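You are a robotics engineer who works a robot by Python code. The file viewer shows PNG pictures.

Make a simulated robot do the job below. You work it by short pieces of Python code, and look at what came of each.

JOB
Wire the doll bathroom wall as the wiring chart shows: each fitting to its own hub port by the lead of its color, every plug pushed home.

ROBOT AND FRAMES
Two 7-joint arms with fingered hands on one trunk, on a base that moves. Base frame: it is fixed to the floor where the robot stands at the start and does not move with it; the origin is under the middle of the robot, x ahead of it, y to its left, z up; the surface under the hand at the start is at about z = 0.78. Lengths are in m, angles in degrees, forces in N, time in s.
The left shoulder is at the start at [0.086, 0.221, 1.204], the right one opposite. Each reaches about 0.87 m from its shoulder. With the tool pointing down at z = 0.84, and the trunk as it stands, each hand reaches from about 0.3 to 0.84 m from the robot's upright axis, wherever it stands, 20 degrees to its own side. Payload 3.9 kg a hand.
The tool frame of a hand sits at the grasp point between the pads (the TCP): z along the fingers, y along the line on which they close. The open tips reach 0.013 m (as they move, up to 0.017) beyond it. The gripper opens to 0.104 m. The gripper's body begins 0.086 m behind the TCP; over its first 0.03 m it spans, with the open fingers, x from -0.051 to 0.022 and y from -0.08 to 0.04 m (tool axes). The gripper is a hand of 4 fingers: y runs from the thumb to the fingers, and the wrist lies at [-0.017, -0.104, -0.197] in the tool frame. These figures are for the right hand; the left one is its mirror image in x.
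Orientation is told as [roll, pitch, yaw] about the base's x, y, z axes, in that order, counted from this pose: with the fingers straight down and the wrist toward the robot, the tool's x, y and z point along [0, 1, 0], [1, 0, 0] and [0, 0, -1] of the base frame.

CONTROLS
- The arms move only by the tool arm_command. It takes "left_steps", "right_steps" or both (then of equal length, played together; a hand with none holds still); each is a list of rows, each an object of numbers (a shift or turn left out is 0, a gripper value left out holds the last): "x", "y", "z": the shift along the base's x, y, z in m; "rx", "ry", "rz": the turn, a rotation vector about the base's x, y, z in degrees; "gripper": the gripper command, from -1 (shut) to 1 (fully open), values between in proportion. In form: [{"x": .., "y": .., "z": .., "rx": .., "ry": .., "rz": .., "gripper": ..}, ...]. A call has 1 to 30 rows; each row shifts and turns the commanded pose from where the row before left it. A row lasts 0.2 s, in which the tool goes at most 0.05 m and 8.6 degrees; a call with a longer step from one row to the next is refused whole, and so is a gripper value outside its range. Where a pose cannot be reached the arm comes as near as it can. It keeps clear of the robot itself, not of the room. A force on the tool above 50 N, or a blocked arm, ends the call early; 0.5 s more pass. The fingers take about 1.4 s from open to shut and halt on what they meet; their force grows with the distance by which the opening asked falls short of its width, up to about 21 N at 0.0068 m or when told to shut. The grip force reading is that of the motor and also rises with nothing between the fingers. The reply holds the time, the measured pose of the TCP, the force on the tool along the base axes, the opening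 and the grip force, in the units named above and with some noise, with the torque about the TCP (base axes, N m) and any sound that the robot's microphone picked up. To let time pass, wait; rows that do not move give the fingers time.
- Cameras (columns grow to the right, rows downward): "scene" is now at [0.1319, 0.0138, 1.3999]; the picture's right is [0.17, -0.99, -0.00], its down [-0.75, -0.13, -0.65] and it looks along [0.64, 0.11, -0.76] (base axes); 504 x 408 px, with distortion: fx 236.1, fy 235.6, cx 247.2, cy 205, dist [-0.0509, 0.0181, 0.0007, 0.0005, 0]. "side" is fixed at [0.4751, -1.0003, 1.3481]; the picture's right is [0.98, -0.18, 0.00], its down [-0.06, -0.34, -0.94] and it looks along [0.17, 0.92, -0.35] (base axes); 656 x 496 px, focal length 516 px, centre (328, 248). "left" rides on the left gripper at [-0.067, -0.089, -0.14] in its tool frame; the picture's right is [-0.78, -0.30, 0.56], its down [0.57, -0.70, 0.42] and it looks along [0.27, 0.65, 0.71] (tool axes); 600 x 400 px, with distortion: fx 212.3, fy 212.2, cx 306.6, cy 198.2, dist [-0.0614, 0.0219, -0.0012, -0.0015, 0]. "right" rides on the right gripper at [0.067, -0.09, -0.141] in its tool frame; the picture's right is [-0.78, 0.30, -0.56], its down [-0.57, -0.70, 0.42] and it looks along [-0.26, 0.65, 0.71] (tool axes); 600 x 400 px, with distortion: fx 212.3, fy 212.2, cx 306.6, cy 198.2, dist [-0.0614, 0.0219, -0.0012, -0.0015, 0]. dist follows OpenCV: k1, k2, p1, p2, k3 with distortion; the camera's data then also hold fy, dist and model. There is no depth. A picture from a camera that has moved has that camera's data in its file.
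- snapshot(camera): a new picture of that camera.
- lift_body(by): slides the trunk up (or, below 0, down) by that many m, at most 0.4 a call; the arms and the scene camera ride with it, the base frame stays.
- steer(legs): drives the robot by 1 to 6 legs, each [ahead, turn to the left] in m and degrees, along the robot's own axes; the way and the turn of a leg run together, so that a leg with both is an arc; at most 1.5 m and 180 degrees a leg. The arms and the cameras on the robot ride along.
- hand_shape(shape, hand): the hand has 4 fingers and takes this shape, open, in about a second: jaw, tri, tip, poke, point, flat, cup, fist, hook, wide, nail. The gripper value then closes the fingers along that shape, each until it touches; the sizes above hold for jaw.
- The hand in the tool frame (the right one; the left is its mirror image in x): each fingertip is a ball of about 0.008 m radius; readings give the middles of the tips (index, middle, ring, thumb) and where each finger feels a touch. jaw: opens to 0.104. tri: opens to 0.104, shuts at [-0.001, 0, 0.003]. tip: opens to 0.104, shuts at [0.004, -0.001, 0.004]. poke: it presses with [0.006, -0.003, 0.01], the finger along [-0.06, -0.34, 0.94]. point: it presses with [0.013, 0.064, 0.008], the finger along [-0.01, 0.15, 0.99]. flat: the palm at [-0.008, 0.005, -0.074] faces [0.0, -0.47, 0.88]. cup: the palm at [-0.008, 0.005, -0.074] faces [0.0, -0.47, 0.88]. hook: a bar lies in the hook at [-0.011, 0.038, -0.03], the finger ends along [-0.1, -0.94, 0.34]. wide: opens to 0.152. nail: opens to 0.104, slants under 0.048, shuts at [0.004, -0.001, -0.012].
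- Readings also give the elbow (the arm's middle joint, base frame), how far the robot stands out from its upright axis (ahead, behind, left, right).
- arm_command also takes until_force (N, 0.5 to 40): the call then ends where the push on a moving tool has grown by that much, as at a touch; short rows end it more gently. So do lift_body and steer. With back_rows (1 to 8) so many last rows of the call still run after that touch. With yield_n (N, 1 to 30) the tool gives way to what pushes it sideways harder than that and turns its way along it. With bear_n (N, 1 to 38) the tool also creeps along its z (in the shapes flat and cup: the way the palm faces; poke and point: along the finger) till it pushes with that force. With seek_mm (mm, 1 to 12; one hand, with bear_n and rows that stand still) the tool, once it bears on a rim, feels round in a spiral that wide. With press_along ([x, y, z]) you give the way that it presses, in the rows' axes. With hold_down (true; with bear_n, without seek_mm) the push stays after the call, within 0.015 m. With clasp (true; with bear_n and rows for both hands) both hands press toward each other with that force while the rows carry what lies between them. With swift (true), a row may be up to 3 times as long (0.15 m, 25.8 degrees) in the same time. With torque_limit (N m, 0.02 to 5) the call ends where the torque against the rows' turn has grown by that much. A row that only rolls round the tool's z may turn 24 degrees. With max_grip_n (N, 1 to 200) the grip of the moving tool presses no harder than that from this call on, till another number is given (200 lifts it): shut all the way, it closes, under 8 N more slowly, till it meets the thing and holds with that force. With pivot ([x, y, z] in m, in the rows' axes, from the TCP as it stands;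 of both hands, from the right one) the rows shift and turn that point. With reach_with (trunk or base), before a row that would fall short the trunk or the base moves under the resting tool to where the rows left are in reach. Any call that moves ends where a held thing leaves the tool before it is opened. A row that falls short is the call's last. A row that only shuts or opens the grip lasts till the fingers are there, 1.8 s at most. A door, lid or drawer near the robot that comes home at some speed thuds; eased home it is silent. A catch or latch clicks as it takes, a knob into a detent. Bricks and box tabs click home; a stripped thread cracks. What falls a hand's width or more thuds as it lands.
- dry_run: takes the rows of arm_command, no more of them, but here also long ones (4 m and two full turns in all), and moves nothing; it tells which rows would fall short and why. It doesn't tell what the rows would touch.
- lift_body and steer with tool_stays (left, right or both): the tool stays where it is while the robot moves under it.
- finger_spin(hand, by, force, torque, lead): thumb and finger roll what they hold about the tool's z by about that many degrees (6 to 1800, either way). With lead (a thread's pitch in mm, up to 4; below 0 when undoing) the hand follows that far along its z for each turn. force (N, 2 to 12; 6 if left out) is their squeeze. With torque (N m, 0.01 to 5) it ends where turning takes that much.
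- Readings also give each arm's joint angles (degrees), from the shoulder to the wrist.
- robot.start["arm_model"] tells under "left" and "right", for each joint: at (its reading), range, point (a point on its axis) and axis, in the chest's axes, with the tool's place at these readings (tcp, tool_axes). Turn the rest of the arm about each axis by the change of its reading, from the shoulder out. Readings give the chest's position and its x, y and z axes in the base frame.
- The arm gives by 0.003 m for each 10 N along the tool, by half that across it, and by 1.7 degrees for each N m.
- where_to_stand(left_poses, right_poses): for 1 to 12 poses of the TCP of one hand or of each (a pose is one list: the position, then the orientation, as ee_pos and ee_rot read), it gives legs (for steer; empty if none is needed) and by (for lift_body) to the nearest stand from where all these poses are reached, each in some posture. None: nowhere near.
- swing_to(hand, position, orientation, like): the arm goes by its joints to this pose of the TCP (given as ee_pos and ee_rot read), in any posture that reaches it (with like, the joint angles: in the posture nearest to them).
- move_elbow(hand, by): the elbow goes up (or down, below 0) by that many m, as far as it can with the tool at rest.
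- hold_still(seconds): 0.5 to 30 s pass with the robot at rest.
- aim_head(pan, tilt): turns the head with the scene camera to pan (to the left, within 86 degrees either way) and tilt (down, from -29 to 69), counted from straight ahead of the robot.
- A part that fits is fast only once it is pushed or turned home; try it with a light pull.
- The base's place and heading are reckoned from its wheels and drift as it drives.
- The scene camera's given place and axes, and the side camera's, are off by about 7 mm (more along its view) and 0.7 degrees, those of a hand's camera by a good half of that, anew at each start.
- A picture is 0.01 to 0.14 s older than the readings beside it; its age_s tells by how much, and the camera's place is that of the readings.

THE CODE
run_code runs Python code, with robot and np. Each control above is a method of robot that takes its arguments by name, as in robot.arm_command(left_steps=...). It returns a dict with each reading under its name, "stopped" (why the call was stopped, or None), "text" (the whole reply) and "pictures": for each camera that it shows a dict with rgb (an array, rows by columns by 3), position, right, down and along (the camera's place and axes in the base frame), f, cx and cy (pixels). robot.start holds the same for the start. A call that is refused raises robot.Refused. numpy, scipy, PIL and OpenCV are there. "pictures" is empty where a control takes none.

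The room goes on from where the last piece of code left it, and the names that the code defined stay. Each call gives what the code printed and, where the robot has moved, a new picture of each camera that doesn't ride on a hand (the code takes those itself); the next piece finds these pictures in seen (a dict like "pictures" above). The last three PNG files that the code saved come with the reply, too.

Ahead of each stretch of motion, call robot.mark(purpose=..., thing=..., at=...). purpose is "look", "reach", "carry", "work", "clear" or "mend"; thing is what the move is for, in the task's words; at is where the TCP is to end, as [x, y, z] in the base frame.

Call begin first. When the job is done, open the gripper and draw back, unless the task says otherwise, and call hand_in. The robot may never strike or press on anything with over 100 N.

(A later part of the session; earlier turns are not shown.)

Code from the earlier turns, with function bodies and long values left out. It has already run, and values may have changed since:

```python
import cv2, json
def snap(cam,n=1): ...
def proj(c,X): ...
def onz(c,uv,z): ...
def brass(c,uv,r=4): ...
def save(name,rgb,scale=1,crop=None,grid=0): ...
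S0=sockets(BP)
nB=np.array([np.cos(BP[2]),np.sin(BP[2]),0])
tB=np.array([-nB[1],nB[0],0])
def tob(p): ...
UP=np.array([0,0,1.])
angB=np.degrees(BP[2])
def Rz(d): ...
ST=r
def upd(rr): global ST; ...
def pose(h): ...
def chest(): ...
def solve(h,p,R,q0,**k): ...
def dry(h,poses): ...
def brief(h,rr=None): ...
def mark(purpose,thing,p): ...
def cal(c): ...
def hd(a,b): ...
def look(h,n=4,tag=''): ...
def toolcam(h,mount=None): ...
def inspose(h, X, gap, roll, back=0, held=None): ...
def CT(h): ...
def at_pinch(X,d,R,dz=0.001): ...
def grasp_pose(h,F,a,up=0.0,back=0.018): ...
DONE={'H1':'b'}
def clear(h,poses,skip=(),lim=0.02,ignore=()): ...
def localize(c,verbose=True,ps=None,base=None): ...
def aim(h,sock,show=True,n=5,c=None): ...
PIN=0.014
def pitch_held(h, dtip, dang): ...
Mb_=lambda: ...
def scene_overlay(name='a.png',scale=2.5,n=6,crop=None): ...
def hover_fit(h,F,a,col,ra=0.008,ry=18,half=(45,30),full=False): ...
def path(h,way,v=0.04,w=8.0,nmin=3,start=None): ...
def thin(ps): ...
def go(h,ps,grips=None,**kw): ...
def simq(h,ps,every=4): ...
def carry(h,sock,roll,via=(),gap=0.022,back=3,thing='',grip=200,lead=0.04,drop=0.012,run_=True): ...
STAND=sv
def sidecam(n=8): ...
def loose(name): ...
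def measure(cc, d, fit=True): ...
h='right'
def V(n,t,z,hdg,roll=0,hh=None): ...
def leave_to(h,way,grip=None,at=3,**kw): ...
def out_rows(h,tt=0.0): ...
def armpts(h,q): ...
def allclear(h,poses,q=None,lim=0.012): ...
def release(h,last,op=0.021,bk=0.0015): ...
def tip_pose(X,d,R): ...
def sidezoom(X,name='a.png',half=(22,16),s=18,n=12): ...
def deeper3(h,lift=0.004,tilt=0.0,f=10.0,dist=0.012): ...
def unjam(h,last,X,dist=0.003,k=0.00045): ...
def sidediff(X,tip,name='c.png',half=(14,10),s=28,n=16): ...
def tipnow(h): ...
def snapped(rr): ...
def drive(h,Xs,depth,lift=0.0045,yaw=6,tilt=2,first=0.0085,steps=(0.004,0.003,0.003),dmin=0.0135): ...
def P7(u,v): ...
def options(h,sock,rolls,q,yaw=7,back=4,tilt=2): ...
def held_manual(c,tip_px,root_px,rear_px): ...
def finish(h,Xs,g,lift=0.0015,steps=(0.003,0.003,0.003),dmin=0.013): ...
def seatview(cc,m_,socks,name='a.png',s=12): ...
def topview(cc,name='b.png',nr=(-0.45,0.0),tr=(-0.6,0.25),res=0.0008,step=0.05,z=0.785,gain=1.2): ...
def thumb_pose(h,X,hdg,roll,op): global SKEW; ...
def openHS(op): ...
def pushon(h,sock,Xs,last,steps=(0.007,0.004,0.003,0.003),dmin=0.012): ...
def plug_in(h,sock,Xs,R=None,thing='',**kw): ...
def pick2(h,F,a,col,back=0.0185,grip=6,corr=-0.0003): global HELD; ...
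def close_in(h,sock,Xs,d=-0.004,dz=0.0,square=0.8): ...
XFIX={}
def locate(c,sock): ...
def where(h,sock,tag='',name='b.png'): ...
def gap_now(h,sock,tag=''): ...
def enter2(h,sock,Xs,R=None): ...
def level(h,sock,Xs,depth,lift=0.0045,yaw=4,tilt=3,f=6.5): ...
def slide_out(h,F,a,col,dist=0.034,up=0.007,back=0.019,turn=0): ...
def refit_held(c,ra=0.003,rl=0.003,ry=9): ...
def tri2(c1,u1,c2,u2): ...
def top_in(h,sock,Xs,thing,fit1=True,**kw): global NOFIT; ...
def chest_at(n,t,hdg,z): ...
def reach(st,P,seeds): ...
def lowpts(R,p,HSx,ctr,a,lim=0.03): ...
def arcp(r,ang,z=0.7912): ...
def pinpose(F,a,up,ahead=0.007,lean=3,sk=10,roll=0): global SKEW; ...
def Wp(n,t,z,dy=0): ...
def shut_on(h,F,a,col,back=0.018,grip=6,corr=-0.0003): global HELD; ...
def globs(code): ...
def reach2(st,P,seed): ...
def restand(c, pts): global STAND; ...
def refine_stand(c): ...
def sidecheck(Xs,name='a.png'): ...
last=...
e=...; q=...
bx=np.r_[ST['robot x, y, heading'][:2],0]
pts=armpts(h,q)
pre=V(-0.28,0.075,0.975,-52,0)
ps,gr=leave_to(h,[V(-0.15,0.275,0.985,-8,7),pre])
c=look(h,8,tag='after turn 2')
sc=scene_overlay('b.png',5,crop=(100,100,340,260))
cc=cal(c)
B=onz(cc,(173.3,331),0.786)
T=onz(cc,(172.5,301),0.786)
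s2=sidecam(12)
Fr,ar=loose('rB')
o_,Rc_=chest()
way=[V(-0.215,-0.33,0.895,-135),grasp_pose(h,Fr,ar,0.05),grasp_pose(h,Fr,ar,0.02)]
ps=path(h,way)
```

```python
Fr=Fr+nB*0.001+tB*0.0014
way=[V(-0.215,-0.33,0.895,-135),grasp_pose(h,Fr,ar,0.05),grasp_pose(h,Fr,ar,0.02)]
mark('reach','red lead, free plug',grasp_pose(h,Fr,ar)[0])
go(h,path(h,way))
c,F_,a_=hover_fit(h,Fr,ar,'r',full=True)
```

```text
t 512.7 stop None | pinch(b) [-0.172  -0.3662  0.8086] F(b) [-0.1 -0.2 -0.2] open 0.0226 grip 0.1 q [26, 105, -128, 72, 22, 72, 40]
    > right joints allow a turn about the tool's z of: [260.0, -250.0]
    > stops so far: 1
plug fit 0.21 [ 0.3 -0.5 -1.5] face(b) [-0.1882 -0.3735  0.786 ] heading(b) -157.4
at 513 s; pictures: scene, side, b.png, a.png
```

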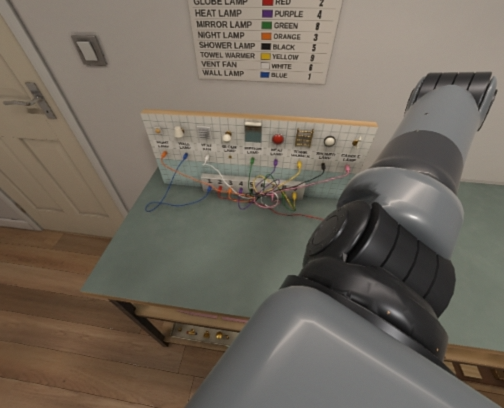

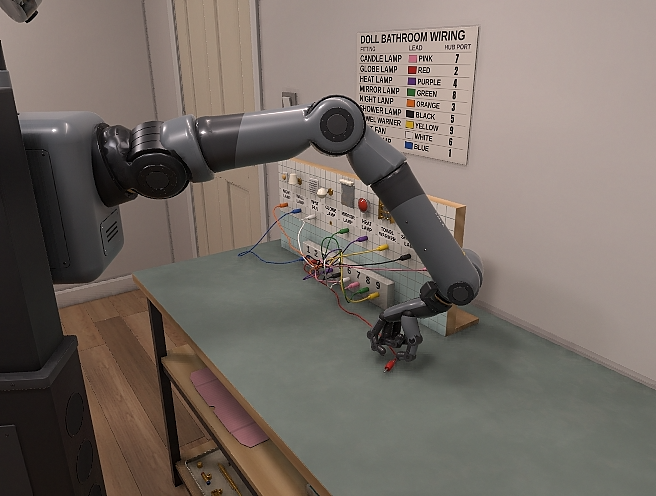

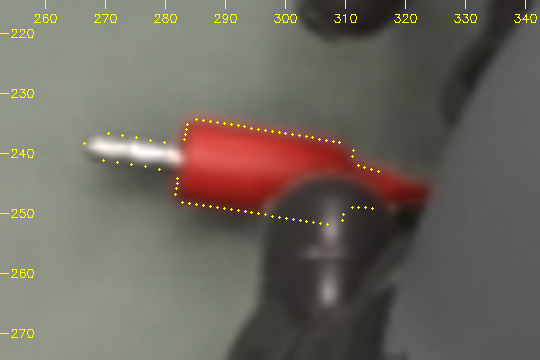

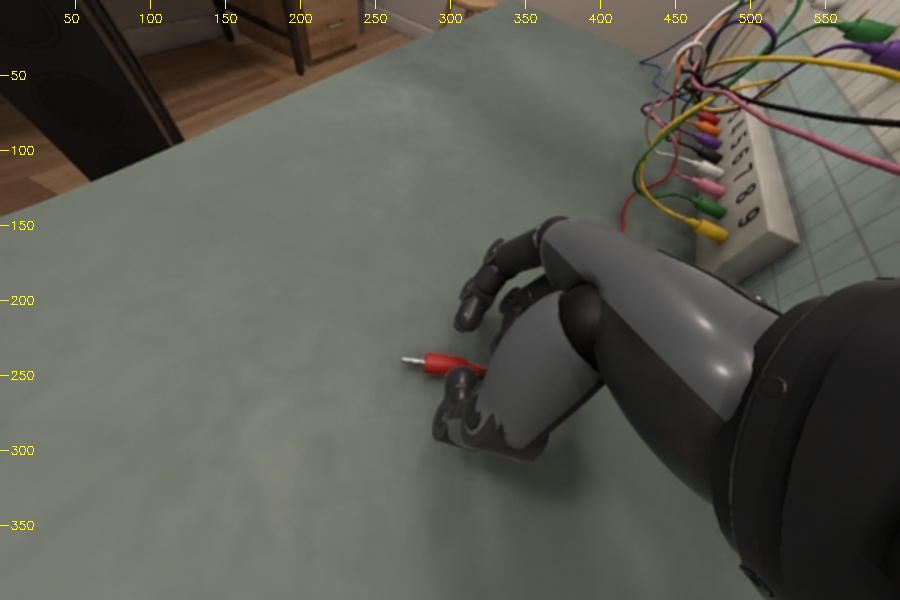

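```python
HELD=dict(F=np.array([0.0192,-0.0072,-0.0017]),a=np.array([0.8796,-0.2813,0.3836]),u=np.array([0.3655,-0.1166,-0.9235]),col='r')
qq=np.array([70,70,-86,65,-98,88,0.])
for back in (5,9,13):
    print('back',back); options(h,'F3',(-8,0,5,10,15,22),qq,tilt=2,yaw=3,back=back)
```

```text
back 5
-8 {'board': (-3, 'cam'), 'globe': (8, 'palm')} 
    push {'board': (-5, 'cam'), 'globe': (-1, 'palm')}
0 {'board': (6, 'cam'), 'globe': (8, 'palm')} 
    push {'board': (1, 'tIP'), 'globe': (-2, 'palm')}
5 {'board': (11, 'cam'), 'globe': (10, 'tbase')} 
    push {'board': (1, 'tIP'), 'globe': (1, 'palm')}
10 {'globe': (7, 'tbase')} 
    push {'board': (1, 'tIP'), 'globe': (-1, 'tbase')}
15 {'globe': (5, 'tbase')} 
    push {'board': (1, 'tIP'), 'globe': (-4, 'tbase'), 'plugF4': (10, 'iPIP')}
22 {'globe': (5, 'tmeta')} 
    push {'board': (1, 'tIP'), 'globe': (-4, 'tbase'), 'plugF4': (9, 'iPIP')}
back 9
-8 {'board': (8, 'cam')} 
    push {'board': (0, 'cam'), 'globe': (3, 'palm')}
0 {} 
    push {'board': (2, 'tIP'), 'globe': (4, 'palm')}
5 {} 
    push {'board': (2, 'tIP'), 'globe': (6, 'palm')}
10 {} 
    push {'board': (2, 'tIP'), 'globe': (4, 'tbase'), 'plugF4': (11, 'iPIP')}
15 {'globe': (12, 'tbase')} 
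    push {'board': (3, 'tIP'), 'globe': (2, 'tbase'), 'plugF4': (10, 'iPIP')}
22 {'globe': (10, 'tmeta')} 
    push {'board': (3, 'tIP'), 'globe': (1, 'tbase'), 'plugF4': (9, 'iPIP')}
back 13
-8 {} 
    push {'board': (4, 'tIP'), 'globe': (8, 'palm')}
0 {} 
    push {'board': (4, 'tIP'), 'globe': (9, 'palm')}
5 {} 
    push {'board': (4, 'tIP'), 'globe': (11, 'palm')}
10 {'plugF4': (12, 'iPIP')} 
    push {'board': (4, 'tIP'), 'globe': (9, 'tbase'), 'plugF4': (11, 'iPIP')}
15 {'plugF4': (11, 'iPIP')} 
    push {'board': (4, 'tIP'), 'globe': (7, 'tbase'), 'plugF4': (9, 'iPIP')}
22 {} 
    push {'board': (4, 'tIP'), 'globe': (6, 'tmeta'), 'plugF4': (9, 'iPIP')}
at 513 s; pictures: none, as the robot has not moved
```

```python
c,F_,a_=pick2(h,F_,a_,'r',back=0.0188)
print(HELD)
via=[V(-0.2,-0.335,0.865,-135),V(-0.245,-0.17,0.955,-75),V(-0.21,0.0,0.975,-22,3)]
ps=carry(h,'F3',5,via,gap=0.034,back=7,thing='red lead to the globe lamp',grip=12,lead=0.035,run_=False)
print(allclear(h,ps[3:],lim=0.02)); simq(h,ps+[inspose(h,S0['F3'],-0.004,5,10)],4)
print([tob(p_+R_@CT(h)).round(3).tolist() for p_,R_ in ps[-10:]])
options(h,'F3',(3,5,7),qq,tilt=3,yaw=3,back=7)
```

```text
down z 0.7895 [[0.0034, 0.0213, -0.0054], None, None, None]
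t 516.0 stop None | pinch(b) [-0.1711 -0.3673  0.7893] F(b) [-0.3  0.3  0.7] open 0.0072 grip 2.8 q [24, 101, -128, 70, 26, 71, 40]
    > right_touch: [[0.0059, 0.0033, -0.0112], -, -, [0.0005, -0.0079, -0.0098]]
    > right joints allow a turn about the tool's z of: [80.0, -250.0]
    > stops so far: 1
held fit 0.27 [-0.27  0.8   3.27] F [ 0.0186 -0.0081 -0.0013] a [ 0.858 -0.328  0.395] tip px [266.2 232.1]
{'F': array([ 0.01868196, -0.00827976, -0.00157012]), 'a': array([ 0.85816333, -0.3282602 ,  0.39471627]), 'u': array([ 0.37656827, -0.12008343, -0.91857297]), 'col': 'r'}
26 path {} | in {'board': (12, 'tIP'), 'globe': (11, 'tbase'), 'plugF4': (17, 'iPIP')}
every row is in reach
right fingertips at the last pose, as now bent (base frame): [[0.689, 0.264, 0.927], [0.654, 0.265, 0.954], [0.633, 0.265, 0.953], [0.678, 0.285, 0.929]]
{'A_candle': (19, 'w6o')}
3 [5, 113, -100, 80, 9, 70, 40] 0.0 el [-0.28 -0.32  1.28] wr [-0.08 -0.4   1.01]
7 [4, 129, -83, 99, -17, 68, 40] 0.0 el [-0.31 -0.3   1.35] wr [-0.1  -0.28  1.08]
11 [11, 131, -64, 111, -41, 75, 49] 0.0 el [-0.32 -0.3   1.36] wr [-0.15 -0.12  1.12]
15 [14, 113, -40, 110, -64, 94, 54] 0.0 el [-0.28 -0.29  1.3 ] wr [-0.2   0.    1.14]
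19 [45, 91, -54, 104, -86, 112, 42] 0.0 el [-0.23 -0.23  1.22] wr [-0.23  0.11  1.15]
23 [67, 80, -80, 83, -103, 99, 16] 0.0 el [-0.23 -0.16  1.22] wr [-0.18  0.16  1.1 ]
26 [73, 76, -89, 67, -103, 93, 5] 0.0 el [-0.23 -0.13  1.23] wr [-0.11  0.16  1.1 ]
[[-0.235, -0.084, 0.969], [-0.23, -0.059, 0.972], [-0.223, -0.033, 0.974], [-0.212, -0.004, 0.975], [-0.191, 0.024, 0.968], [-0.162, 0.045, 0.953], [-0.13, 0.061, 0.939], [-0.095, 0.073, 0.929], [-0.066, 0.076, 0.929], [-0.053, 0.075, 0.929]]
3 {'board': (11, 'cam')} 
    push {'board': (0, 'tIP'), 'globe': (4, 'palm')}
5 {} 
    push {'board': (0, 'tIP'), 'globe': (5, 'palm')}
7 {'globe': (12, 'tbase')} 
    push {'board': (0, 'tIP'), 'globe': (5, 'tbase')}
at 516 s; pictures: scene, side, b.png
```

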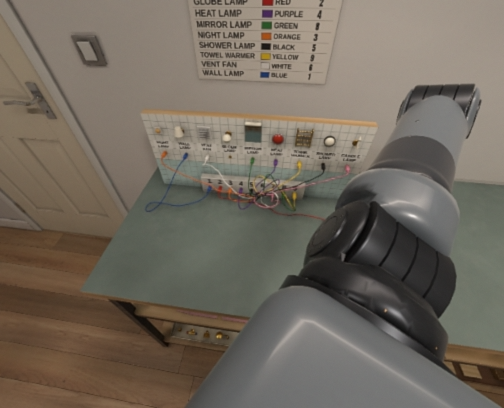

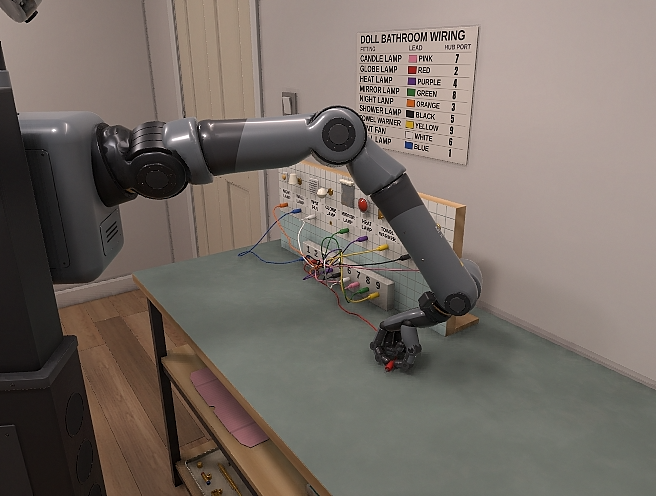

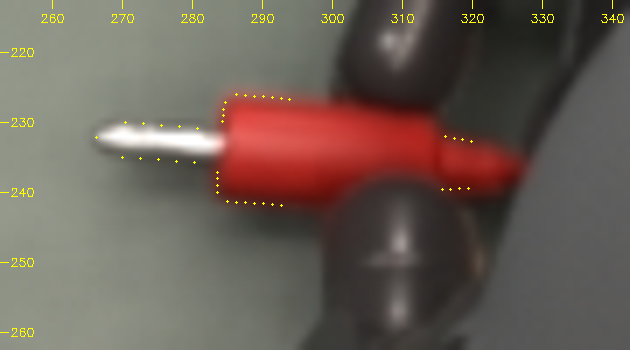

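```python
tg=carry(h,'F3',5,via,gap=0.034,back=7,thing='red lead to the globe lamp',grip=14,lead=0.035)
c,Xs=aim(h,'F3'); save('a.png',c['rgb']*1.2,2,grid=50); print(tob(Xs).round(4))
s2=sidecam(16); save('c.png',s2['rgb']*1.3,7,crop=(265,180,405,330),grid=10)
```

```text
26 path {} | in {'board': (12, 'tIP'), 'globe': (11, 'tbase'), 'plugF4': (17, 'iPIP')}
t 521.7 stop None | pinch(b) [-0.0523  0.0769  0.9279] F(b) [-0.7 -0.4  0.6] open 0.0039 grip 6.7 q [59, 76, -68, 74, -110, 102, 8]
    > right_touch: [[0.0048, 0.0023, -0.01], -, -, [0.0022, -0.0082, -0.0102]]
    > right joints allow a turn about the tool's z of: [150.0, -120.0]
    > stops so far: 1
held fit 0.22 [-0.66  0.83 -0.95] F [ 0.0178 -0.0088 -0.0018] a [ 0.864 -0.313  0.395] tip px [267.  232.9]
loc [] lines 62 inl 62 shift(b) [ 0.03 -1.52  0.55] rot [ 0.04 -0.03 -0.08] res 
tip - socket [-20.19   1.13  -0.61] axis [1.  6.4] ring off (np.float64(0.05), np.float64(0.25))
[-1.000e-04  7.760e-02  9.283e-01]
at 522 s; pictures: scene, side, b.png, a.png, c.png
```

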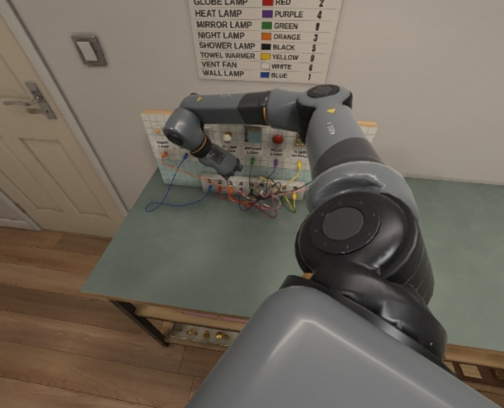

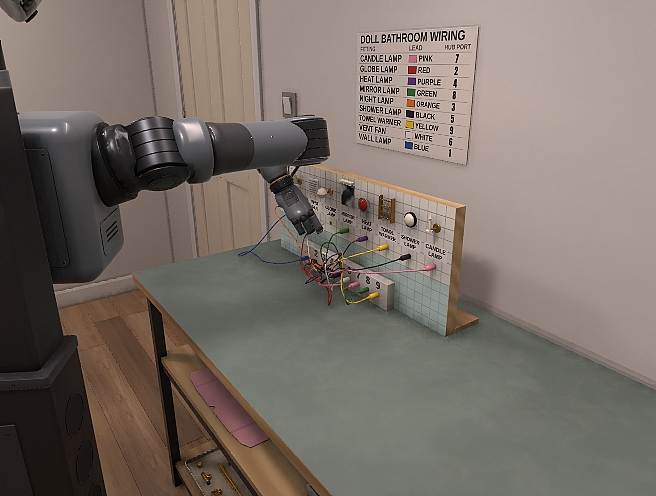

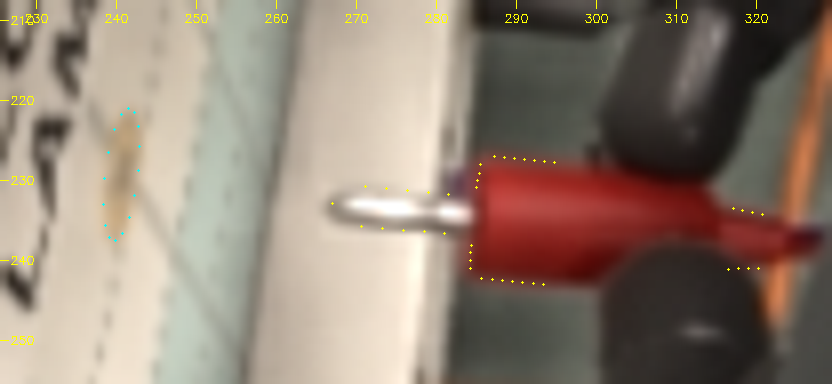

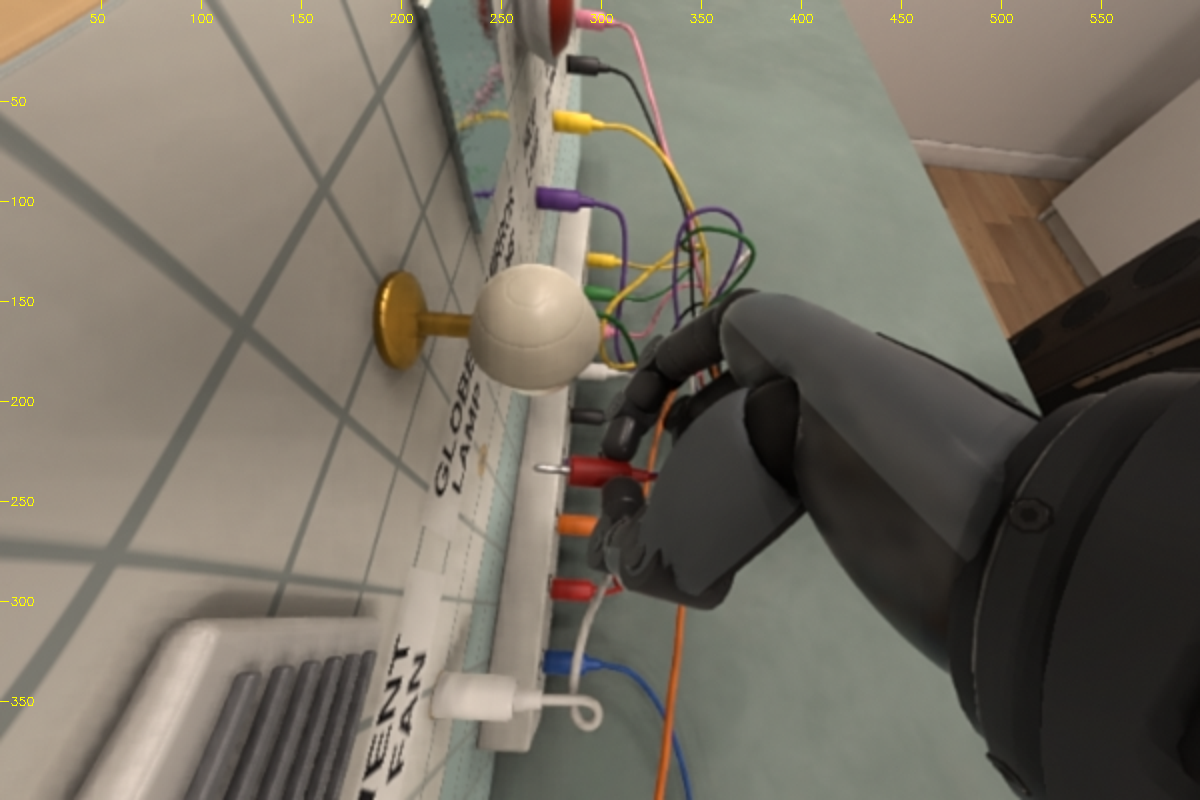

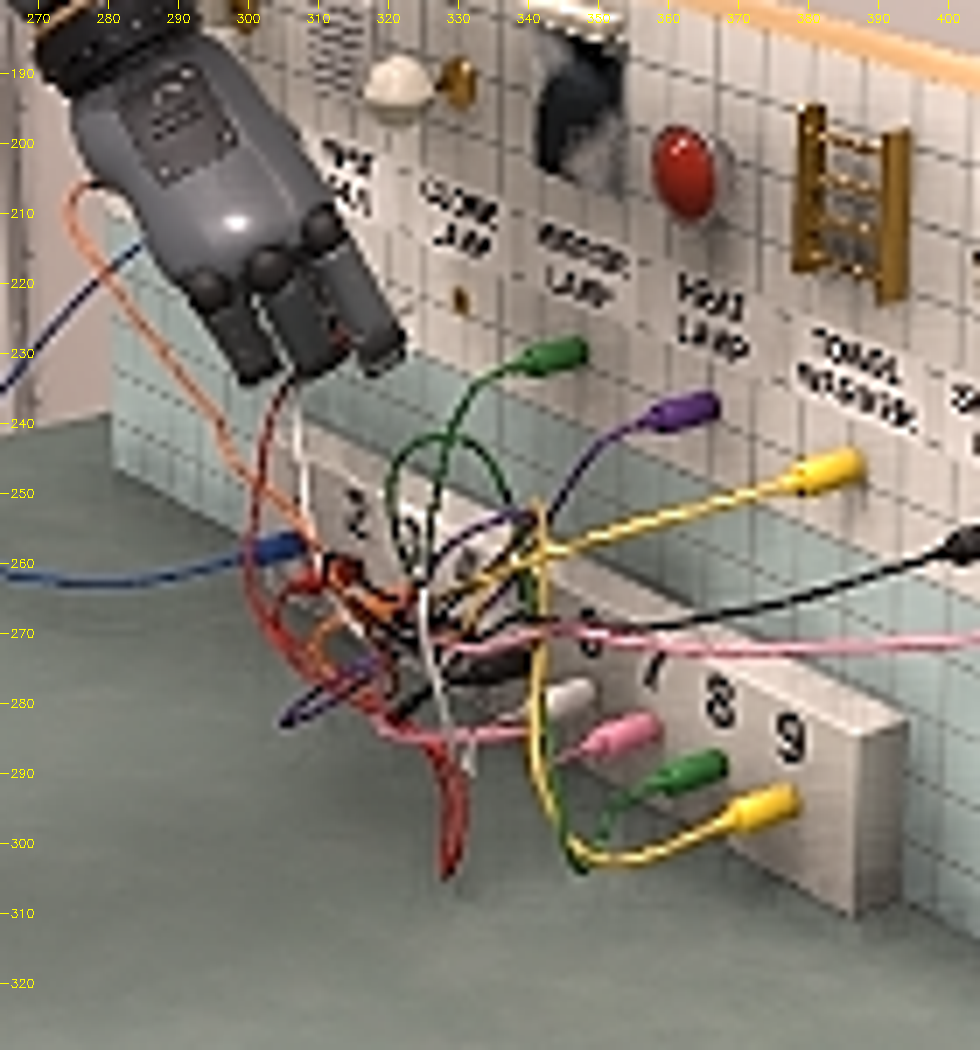

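```python
sB=sidecam(30)
mark('work','red plug into the globe lamp socket',at_pinch(Xs,0.015,pose(h)[1],0.004)[0])
c,Xs2=close_in(h,'F3',Xs); print('moved',((Xs2-Xs)@Mb_().T*1e3).round(1))
sidecheck(Xs2)
s3=sidecam(40); g0=sB['rgb'].mean(2); g1=s3['rgb'].mean(2)
print('   ',np.arange(320,334))
for k in range(219,228): print(k,g0[k,320:334].round().astype(int))
for k in range(219,228): print(k,(g1[k,320:334]/g0[k,320:334]*100).round().astype(int))
```

```text
{}
t 522.7 stop None | pinch(b) [-0.0362  0.0749  0.9285] F(b) [-0.   0.2  0.7] open 0.0033 grip 6.4 q [60, 75, -68, 70, -111, 101, 5]
    > right_touch: [[0.0051, 0.0017, -0.0096], -, -, [0.0021, -0.0083, -0.0095]]
    > right joints allow a turn about the tool's z of: [310.0, -120.0]
    > stops so far: 1
held fit 0.22 [ 0.47  0.06 -0.38] F [ 0.0182 -0.0091 -0.0017] a [ 0.866 -0.306  0.395] tip px [266.4 232.8]
loc [] lines 53 inl 53 shift(b) [-0.1  -0.12  0.25] rot [ 0.02  0.05 -0.09] res 
tip - socket [-3.9   0.32 -0.26] axis [0.2 6.5] ring off (np.float64(0.62), np.float64(0.62))
moved [ 0.4 -1.4  0.4]
330.36 222.72
329.12 223.05
324.91 224.55
    [324 325 326 327 328 329 330 331 332 333]
219 [126 121 139 135 121 119 113 107 109 108]
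220 [104 124 140 131 115 116 111 107 110 110]
221 [ 49 107 145 132 141 107  45  93 111 107]
222 [ 56  78 142 156 107  64  16  50 121 108]
223 [ 61  60  92  52  33  89  23  43 109 109]
224 [ 62  58  45 132 131  99  58  54 118 111]
225 [ 55  52  27 112 154 107 114  84  77  96]
226 [ 39  39  33   4 124 108 108 105 109 111]
227 [ 40  35  25   2 108 109 108 100 107 107]
    [320 321 322 323 324 325 326 327 328 329 330 331 332 333]
219 [123 149 143 144 147 122 142 140 137 130 123 114 119 116]
220 [ 91 116 147 146 150 126 146 146 146 139 124 123 124 119]
221 [134 152 114 101 158 129 149 147 147 122  52 108 127 119]
222 [143 145 151 152 140  96 132 151 154 120  16  57 139 120]
223 [ 88 150 159 115 133 134 153 105 121 127  23  50 126 123]
224 [ 57 125  90  93 142 130 150 149 147 117  66  58 137 124]
225 [ 63  68 144 164 159 128 149 147 147 151 155 103  94 109]
226 [ 60  20 142 166 153 130 150 146 145 144 141 130 134 129]
227 [ 37  30   1 185 155 134 151 148 145 143 141 128 134 129]
219 [51 44 43 32 86 99 98 96 89 91 92 94 91 93]
220 [69 55 44 36 69 99 96 90 79 84 90 87 89 93]
221 [46 41 54 59 31 83 97 90 96 88 86 86 87 90]
222 [ 41  41  53  41  39  81 108 103  70  53 100  88  87  89]
223 [ 64  39  38  54  46  45  61  50  28  71 101  85  87  88]
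224 [91 47 69 68 43 44 30 89 89 85 89 94 86 89]
225 [ 73  75  42  31  35  41  18  76 104  71  74  82  82  89]
226 [ 45 259  28  36  26  30  22   3  86  75  76  81  82  86]
227 [  90  229 3843   21   26   26   17    1   75   76   76   78   81   83]
at 523 s; pictures: scene, side, b.png, a.png
```

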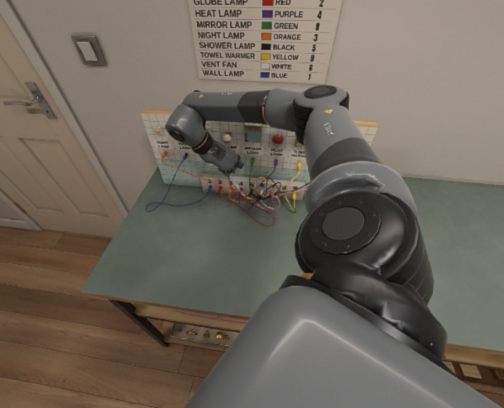

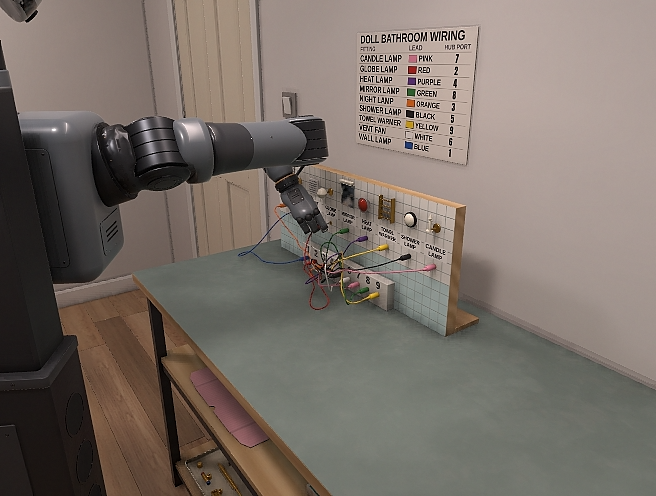

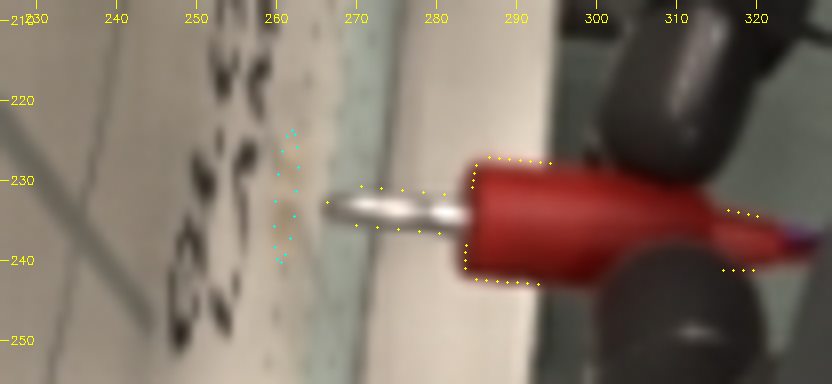

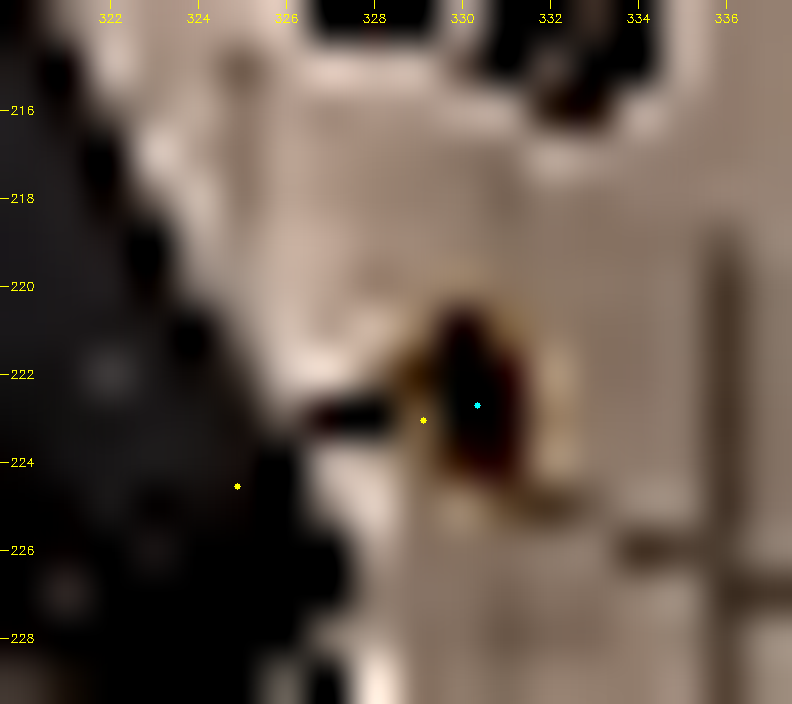

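```python
pitch_held(h,-0.0021,3)
Xs=Xs2+tB*0.0003; XFIX['F3']=Xs
T,aa=tipnow(h)[:2]; print(((T-Xs)@Mb_().T*1e3).round(2),np.degrees([aa@tB,aa[2]]).round(1))
NOFIT=True
try:
    done,last,off,Xs_=plug_in(h,'F3',Xs,None,'red plug into the globe lamp socket',yaw=3,tilt=3,lift=0.005)
finally: NOFIT=False
print(done,off)
```

```text
[-4.16  0.65  1.72] [1.2 9.6]
t 524.2 stop stopped in row 4 (right hand): the force on the tool changed by as much as was asked; the commanded pose now lies on the row's line, as far along as the tool got | pinch(b) [-0.031   0.0752  0.9267] F(b) [-0.6  0.1 -0.6] open 0.0032 grip 8.5 q [59, 75, -68, 68, -111, 101, 4]
    > right_touch: [[0.0059, 0.0023, -0.01], -, -, [0.0017, -0.0073, -0.01]]
    > right joints allow a turn about the tool's z of: [360.0, -120.0]
    > stops so far: 1
    > stopped in row 4 (right hand): the force on the tool changed by as much as was asked; the commanded pose now lies on the row's line, as far along as the tool got
by picture [1.78 0.35 0.14] axis [1.2 9.9] cam n -0.0206
{'board': (0, 'tIP'), 'globe': (5, 'palm')}
t 525.8 stop None | pinch(b) [-0.0261  0.0749  0.9317] F(b) [-5.6  0.5 -1.2] open 0.0023 grip 20.8 q [60, 74, -68, 67, -113, 101, 7]
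    > right_touch: [[0.0037, 0.0032, -0.0079], -, -, [0.0008, -0.0068, -0.0088]]
    > right joints allow a turn about the tool's z of: [320.0, -120.0]
    > stops so far: 1
F(b) [-5.6  0.5 -1.2] M about pin [ 0.028 -0.005 -0.048] index [-28.3 -13.    2.6] thumb [-30.9   8.1   2.6]
by picture [ 6.42 -1.05  6.65] axis [-1.2 12.4] cam n -0.0205
shift mm [ 0.   0.8 -0.1]
t 526.5 stop None | pinch(b) [-0.022   0.075   0.9334] F(b) [-11.1  -0.5  -0.4] open 0.0027 grip 20.7 q [60, 74, -68, 66, -113, 101, 6]
    > right_touch: [[0.0052, 0.0036, -0.0083], -, -, [-0.0005, -0.0078, -0.0091]]
    > right joints allow a turn about the tool's z of: [160.0, -120.0]
    > stops so far: 1
F(b) [-11.1  -0.5  -0.4] M about pin [-0.018  0.002 -0.053] index [-25.5 -12.7   4.3] thumb [-30.1   8.9   5.4]
shift mm [0. 1. 0.]
t 527.4 stop None | pinch(b) [-0.0176  0.0751  0.9331] F(b) [-10.2  -0.6  -0.5] open 0.0028 grip 20.7 q [61, 73, -68, 65, -113, 101, 6]
    > right_touch: [[0.0053, 0.0034, -0.009], -, -, [-0.0004, -0.0054, -0.0099]]
    > right joints allow a turn about the tool's z of: [160.0, -120.0]
    > stops so far: 1
F(b) [-10.2  -0.6  -0.5] M about pin [-0.009 -0.007 -0.081] index [-21.1 -12.5   4.1] thumb [-24.8   8.    4.3]
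shift mm [ 0.   1.5 -0.1]
t 528.1 stop None | pinch(b) [-0.015   0.0764  0.9339] F(b) [-14.4  -3.5   0.7] open 0.0027 grip 21.3 q [61, 73, -68, 64, -113, 101, 5]
    > right_touch: [[0.0051, 0.0023, -0.0078], -, -, [-0.0001, -0.005, -0.0105]]
    > right joints allow a turn about the tool's z of: [160.0, -120.0]
    > heard: snap
    > stops so far: 1
F(b) [-14.4  -3.5   0.7] M about pin [-0.015  0.03  -0.014] index [-18.5 -11.2   4.8] thumb [-21.2   9.3   5.7]
gap mm 0.2 fit 0.22 [ 4.8 -0.2 -0.2]
True 0.00016952070732865774
at 528 s; pictures: scene, side, b.png, a.png, c.png
```

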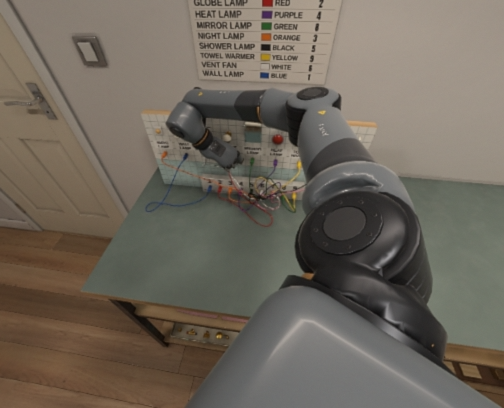

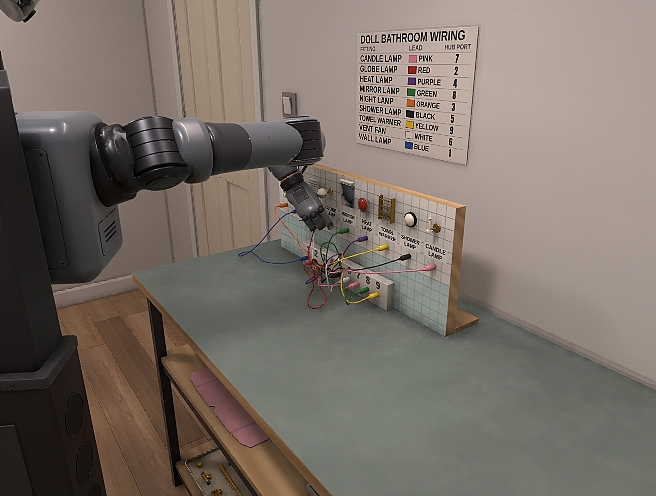

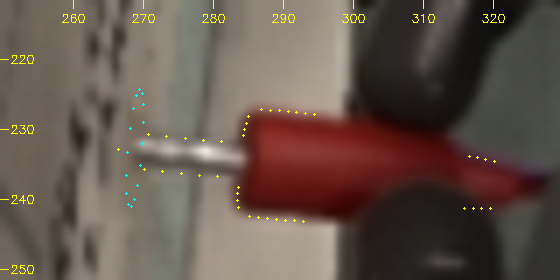

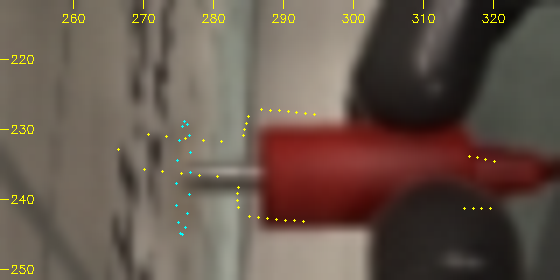

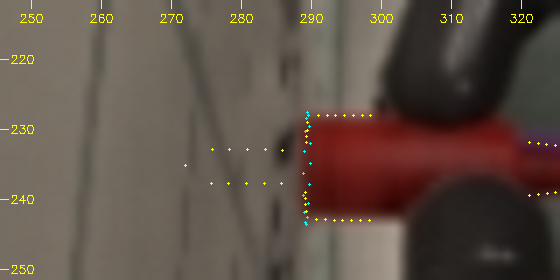

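```python
DONE['F3']='r'
p,R=pose(h); print(allclear(h,[(p,R)]))
for P in out_rows(h): print(allclear(h,[P]))
outp=[(p+UP*u-nB*b,R) for u,b in ((0.004,0.004),(0.010,0.012),(0.016,0.027),(0.025,0.05))]
for P in outp: print('alt',allclear(h,[P]))
end=V(-0.29,0.11,1.0,12,6)
ps=outp+path(h,[V(-0.15,0.085,0.99,0,6),end],start=outp[-1]); print(len(ps),allclear(h,ps[3:],lim=0.03)); print(dry(h,thin(ps))[:100])
```

```text
{'board': (1, 'tIP'), 'globe': (5, 'palm'), 'plugF3': (1, 'mDIP')}
{'board': (3, 'tIP'), 'globe': (5, 'palm'), 'plugF3': (5, 'mDIP')}
{'board': (8, 'tIP'), 'globe': (9, 'palm'), 'plugF3': (8, 'idx')}
{}
{}
alt {'board': (5, 'tIP'), 'globe': (8, 'palm'), 'plugF3': (5, 'thb')}
alt {'plugF3': (8, 'idx')}
alt {}
alt {}
12 {}
every row is in reach
right fingertips at the last pose, as now bent (base frame): [[0.464, 0.204, 0
at 528 s; pictures: scene, side
```

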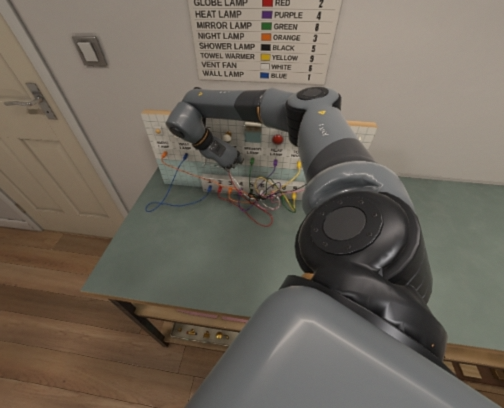

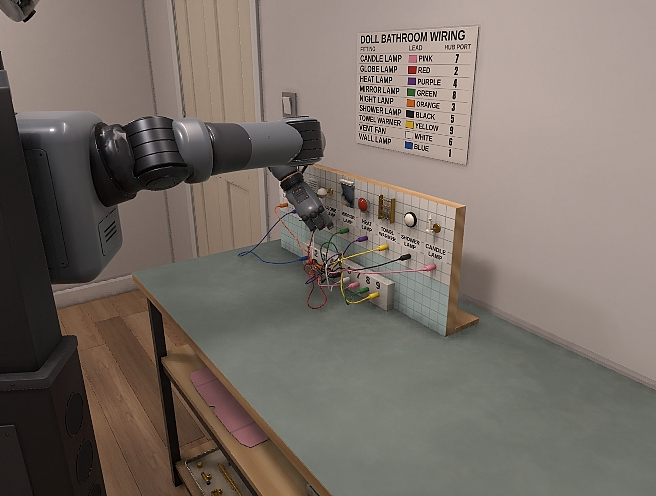

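```python
cT=toolcam(h); c0=cal(look(h,1,tag='tmp')); p0,R0=pose(h)
def camat(P):
    p_,R_=P; d=dict(c0); Rr=R_@R0.T
    d['position']=p_+Rr@(c0['position']-p0)
    for k in ('right','down','along'): d[k]=Rr@c0[k]
    return d
best=[]
for n_ in (-0.27,-0.31):
  for t_ in (0.0,0.08,0.16):
    for hdg in (20,40,60,75):
      for roll in (0,-10):
        P=V(n_,t_,0.99,hdg,roll); cc=camat(P); ok=0
        for k,X in S0.items():
            u,v=proj(cc,X-nB*0.01)[0]; z=(X-cc['position'])@cc['along']
            ok+= z>0.05 and 10<u<590 and 8<v<390 and (u<285 or v<138)
        best.append((ok,n_,t_,hdg,roll))
print(sorted(best,reverse=True)[:12])
```

```text
[(np.int64(18), -0.27, 0.16, 40, 0), (np.int64(18), -0.31, 0.16, 60, 0), (np.int64(18), -0.31, 0.08, 60, 0), (np.int64(17), -0.27, 0.16, 20, 0), (np.int64(17), -0.27, 0.16, 20, -10), (np.int64(17), -0.27, 0.08, 40, 0), (np.int64(17), -0.31, 0.16, 40, 0), (np.int64(17), -0.31, 0.0, 60, 0), (np.int64(16), -0.27, 0.16, 40, -10), (np.int64(16), -0.27, 0.08, 40, -10), (np.int64(16), -0.27, 0.08, 20, 0), (np.int64(16), -0.31, 0.16, 40, -10)]
at 528 s; pictures: none, as the robot has not moved
```

```python
end=V(-0.28,0.15,0.995,42,0)
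mark('clear','red plug in the globe lamp socket',end[0])
release(h,last)
p,R=pose(h); outp=[(p+UP*u-nB*b,R) for u,b in ((0.004,0.003),(0.010,0.011),(0.017,0.026),(0.026,0.05))]
ps=outp+path(h,[V(-0.15,0.09,0.99,6,5),end],start=outp[-1]); gr=[None]*len(ps); gr[6]=1.0
print(allclear(h,ps[3:],lim=0.02))
go(h,ps,gr)
c=look(h,16,tag='final'); c['obs']={}; m_,c2=localize(c); cc=cal(c)
a=save(None,c['rgb']*1.2,2.5,grid=50)
for k,X in S0.items():
    for d in (0,0.024):
        u,v=proj(cc,m_(X-nB*d))[0]; cv2.circle(a,(int((u+.5)*2.5),int((v+.5)*2.5)),2,(0,255,255),-1)
save('a.png',a)
s2=sidecam(24); save('b.png',s2['rgb']*1.25,5.5,crop=(230,150,475,340),grid=20)
s=snap('scene',12); save('c.png',s['rgb']*1.2,4,crop=(120,0,400,250),grid=50)
```

```text
t 530.0 stop None | pinch(b) [-0.0145  0.0747  0.9343] F(b) [0.8 0.3 0.8] open 0.0219 grip 0.1 q [61, 74, -68, 65, -113, 101, 6]
    > right joints allow a turn about the tool's z of: [160.0, -120.0]
    > stops so far: 1
{}
t 533.1 stop None | pinch(b) [-0.2812  0.15    0.9935] F(b) [0.2 0.1 0.4] open 0.1011 grip 0.1 q [86, 72, -88, 111, -102, 107, 6]
    > right joints allow a turn about the tool's z of: [180.0, -100.0]
    > stops so far: 1
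loc [] lines 220 inl 219 shift(b) [-0.69  0.73 -0.1 ] rot [-0.02  0.12  0.14] res
at 533 s; pictures: scene, side, a.png, b.png, c.png
```

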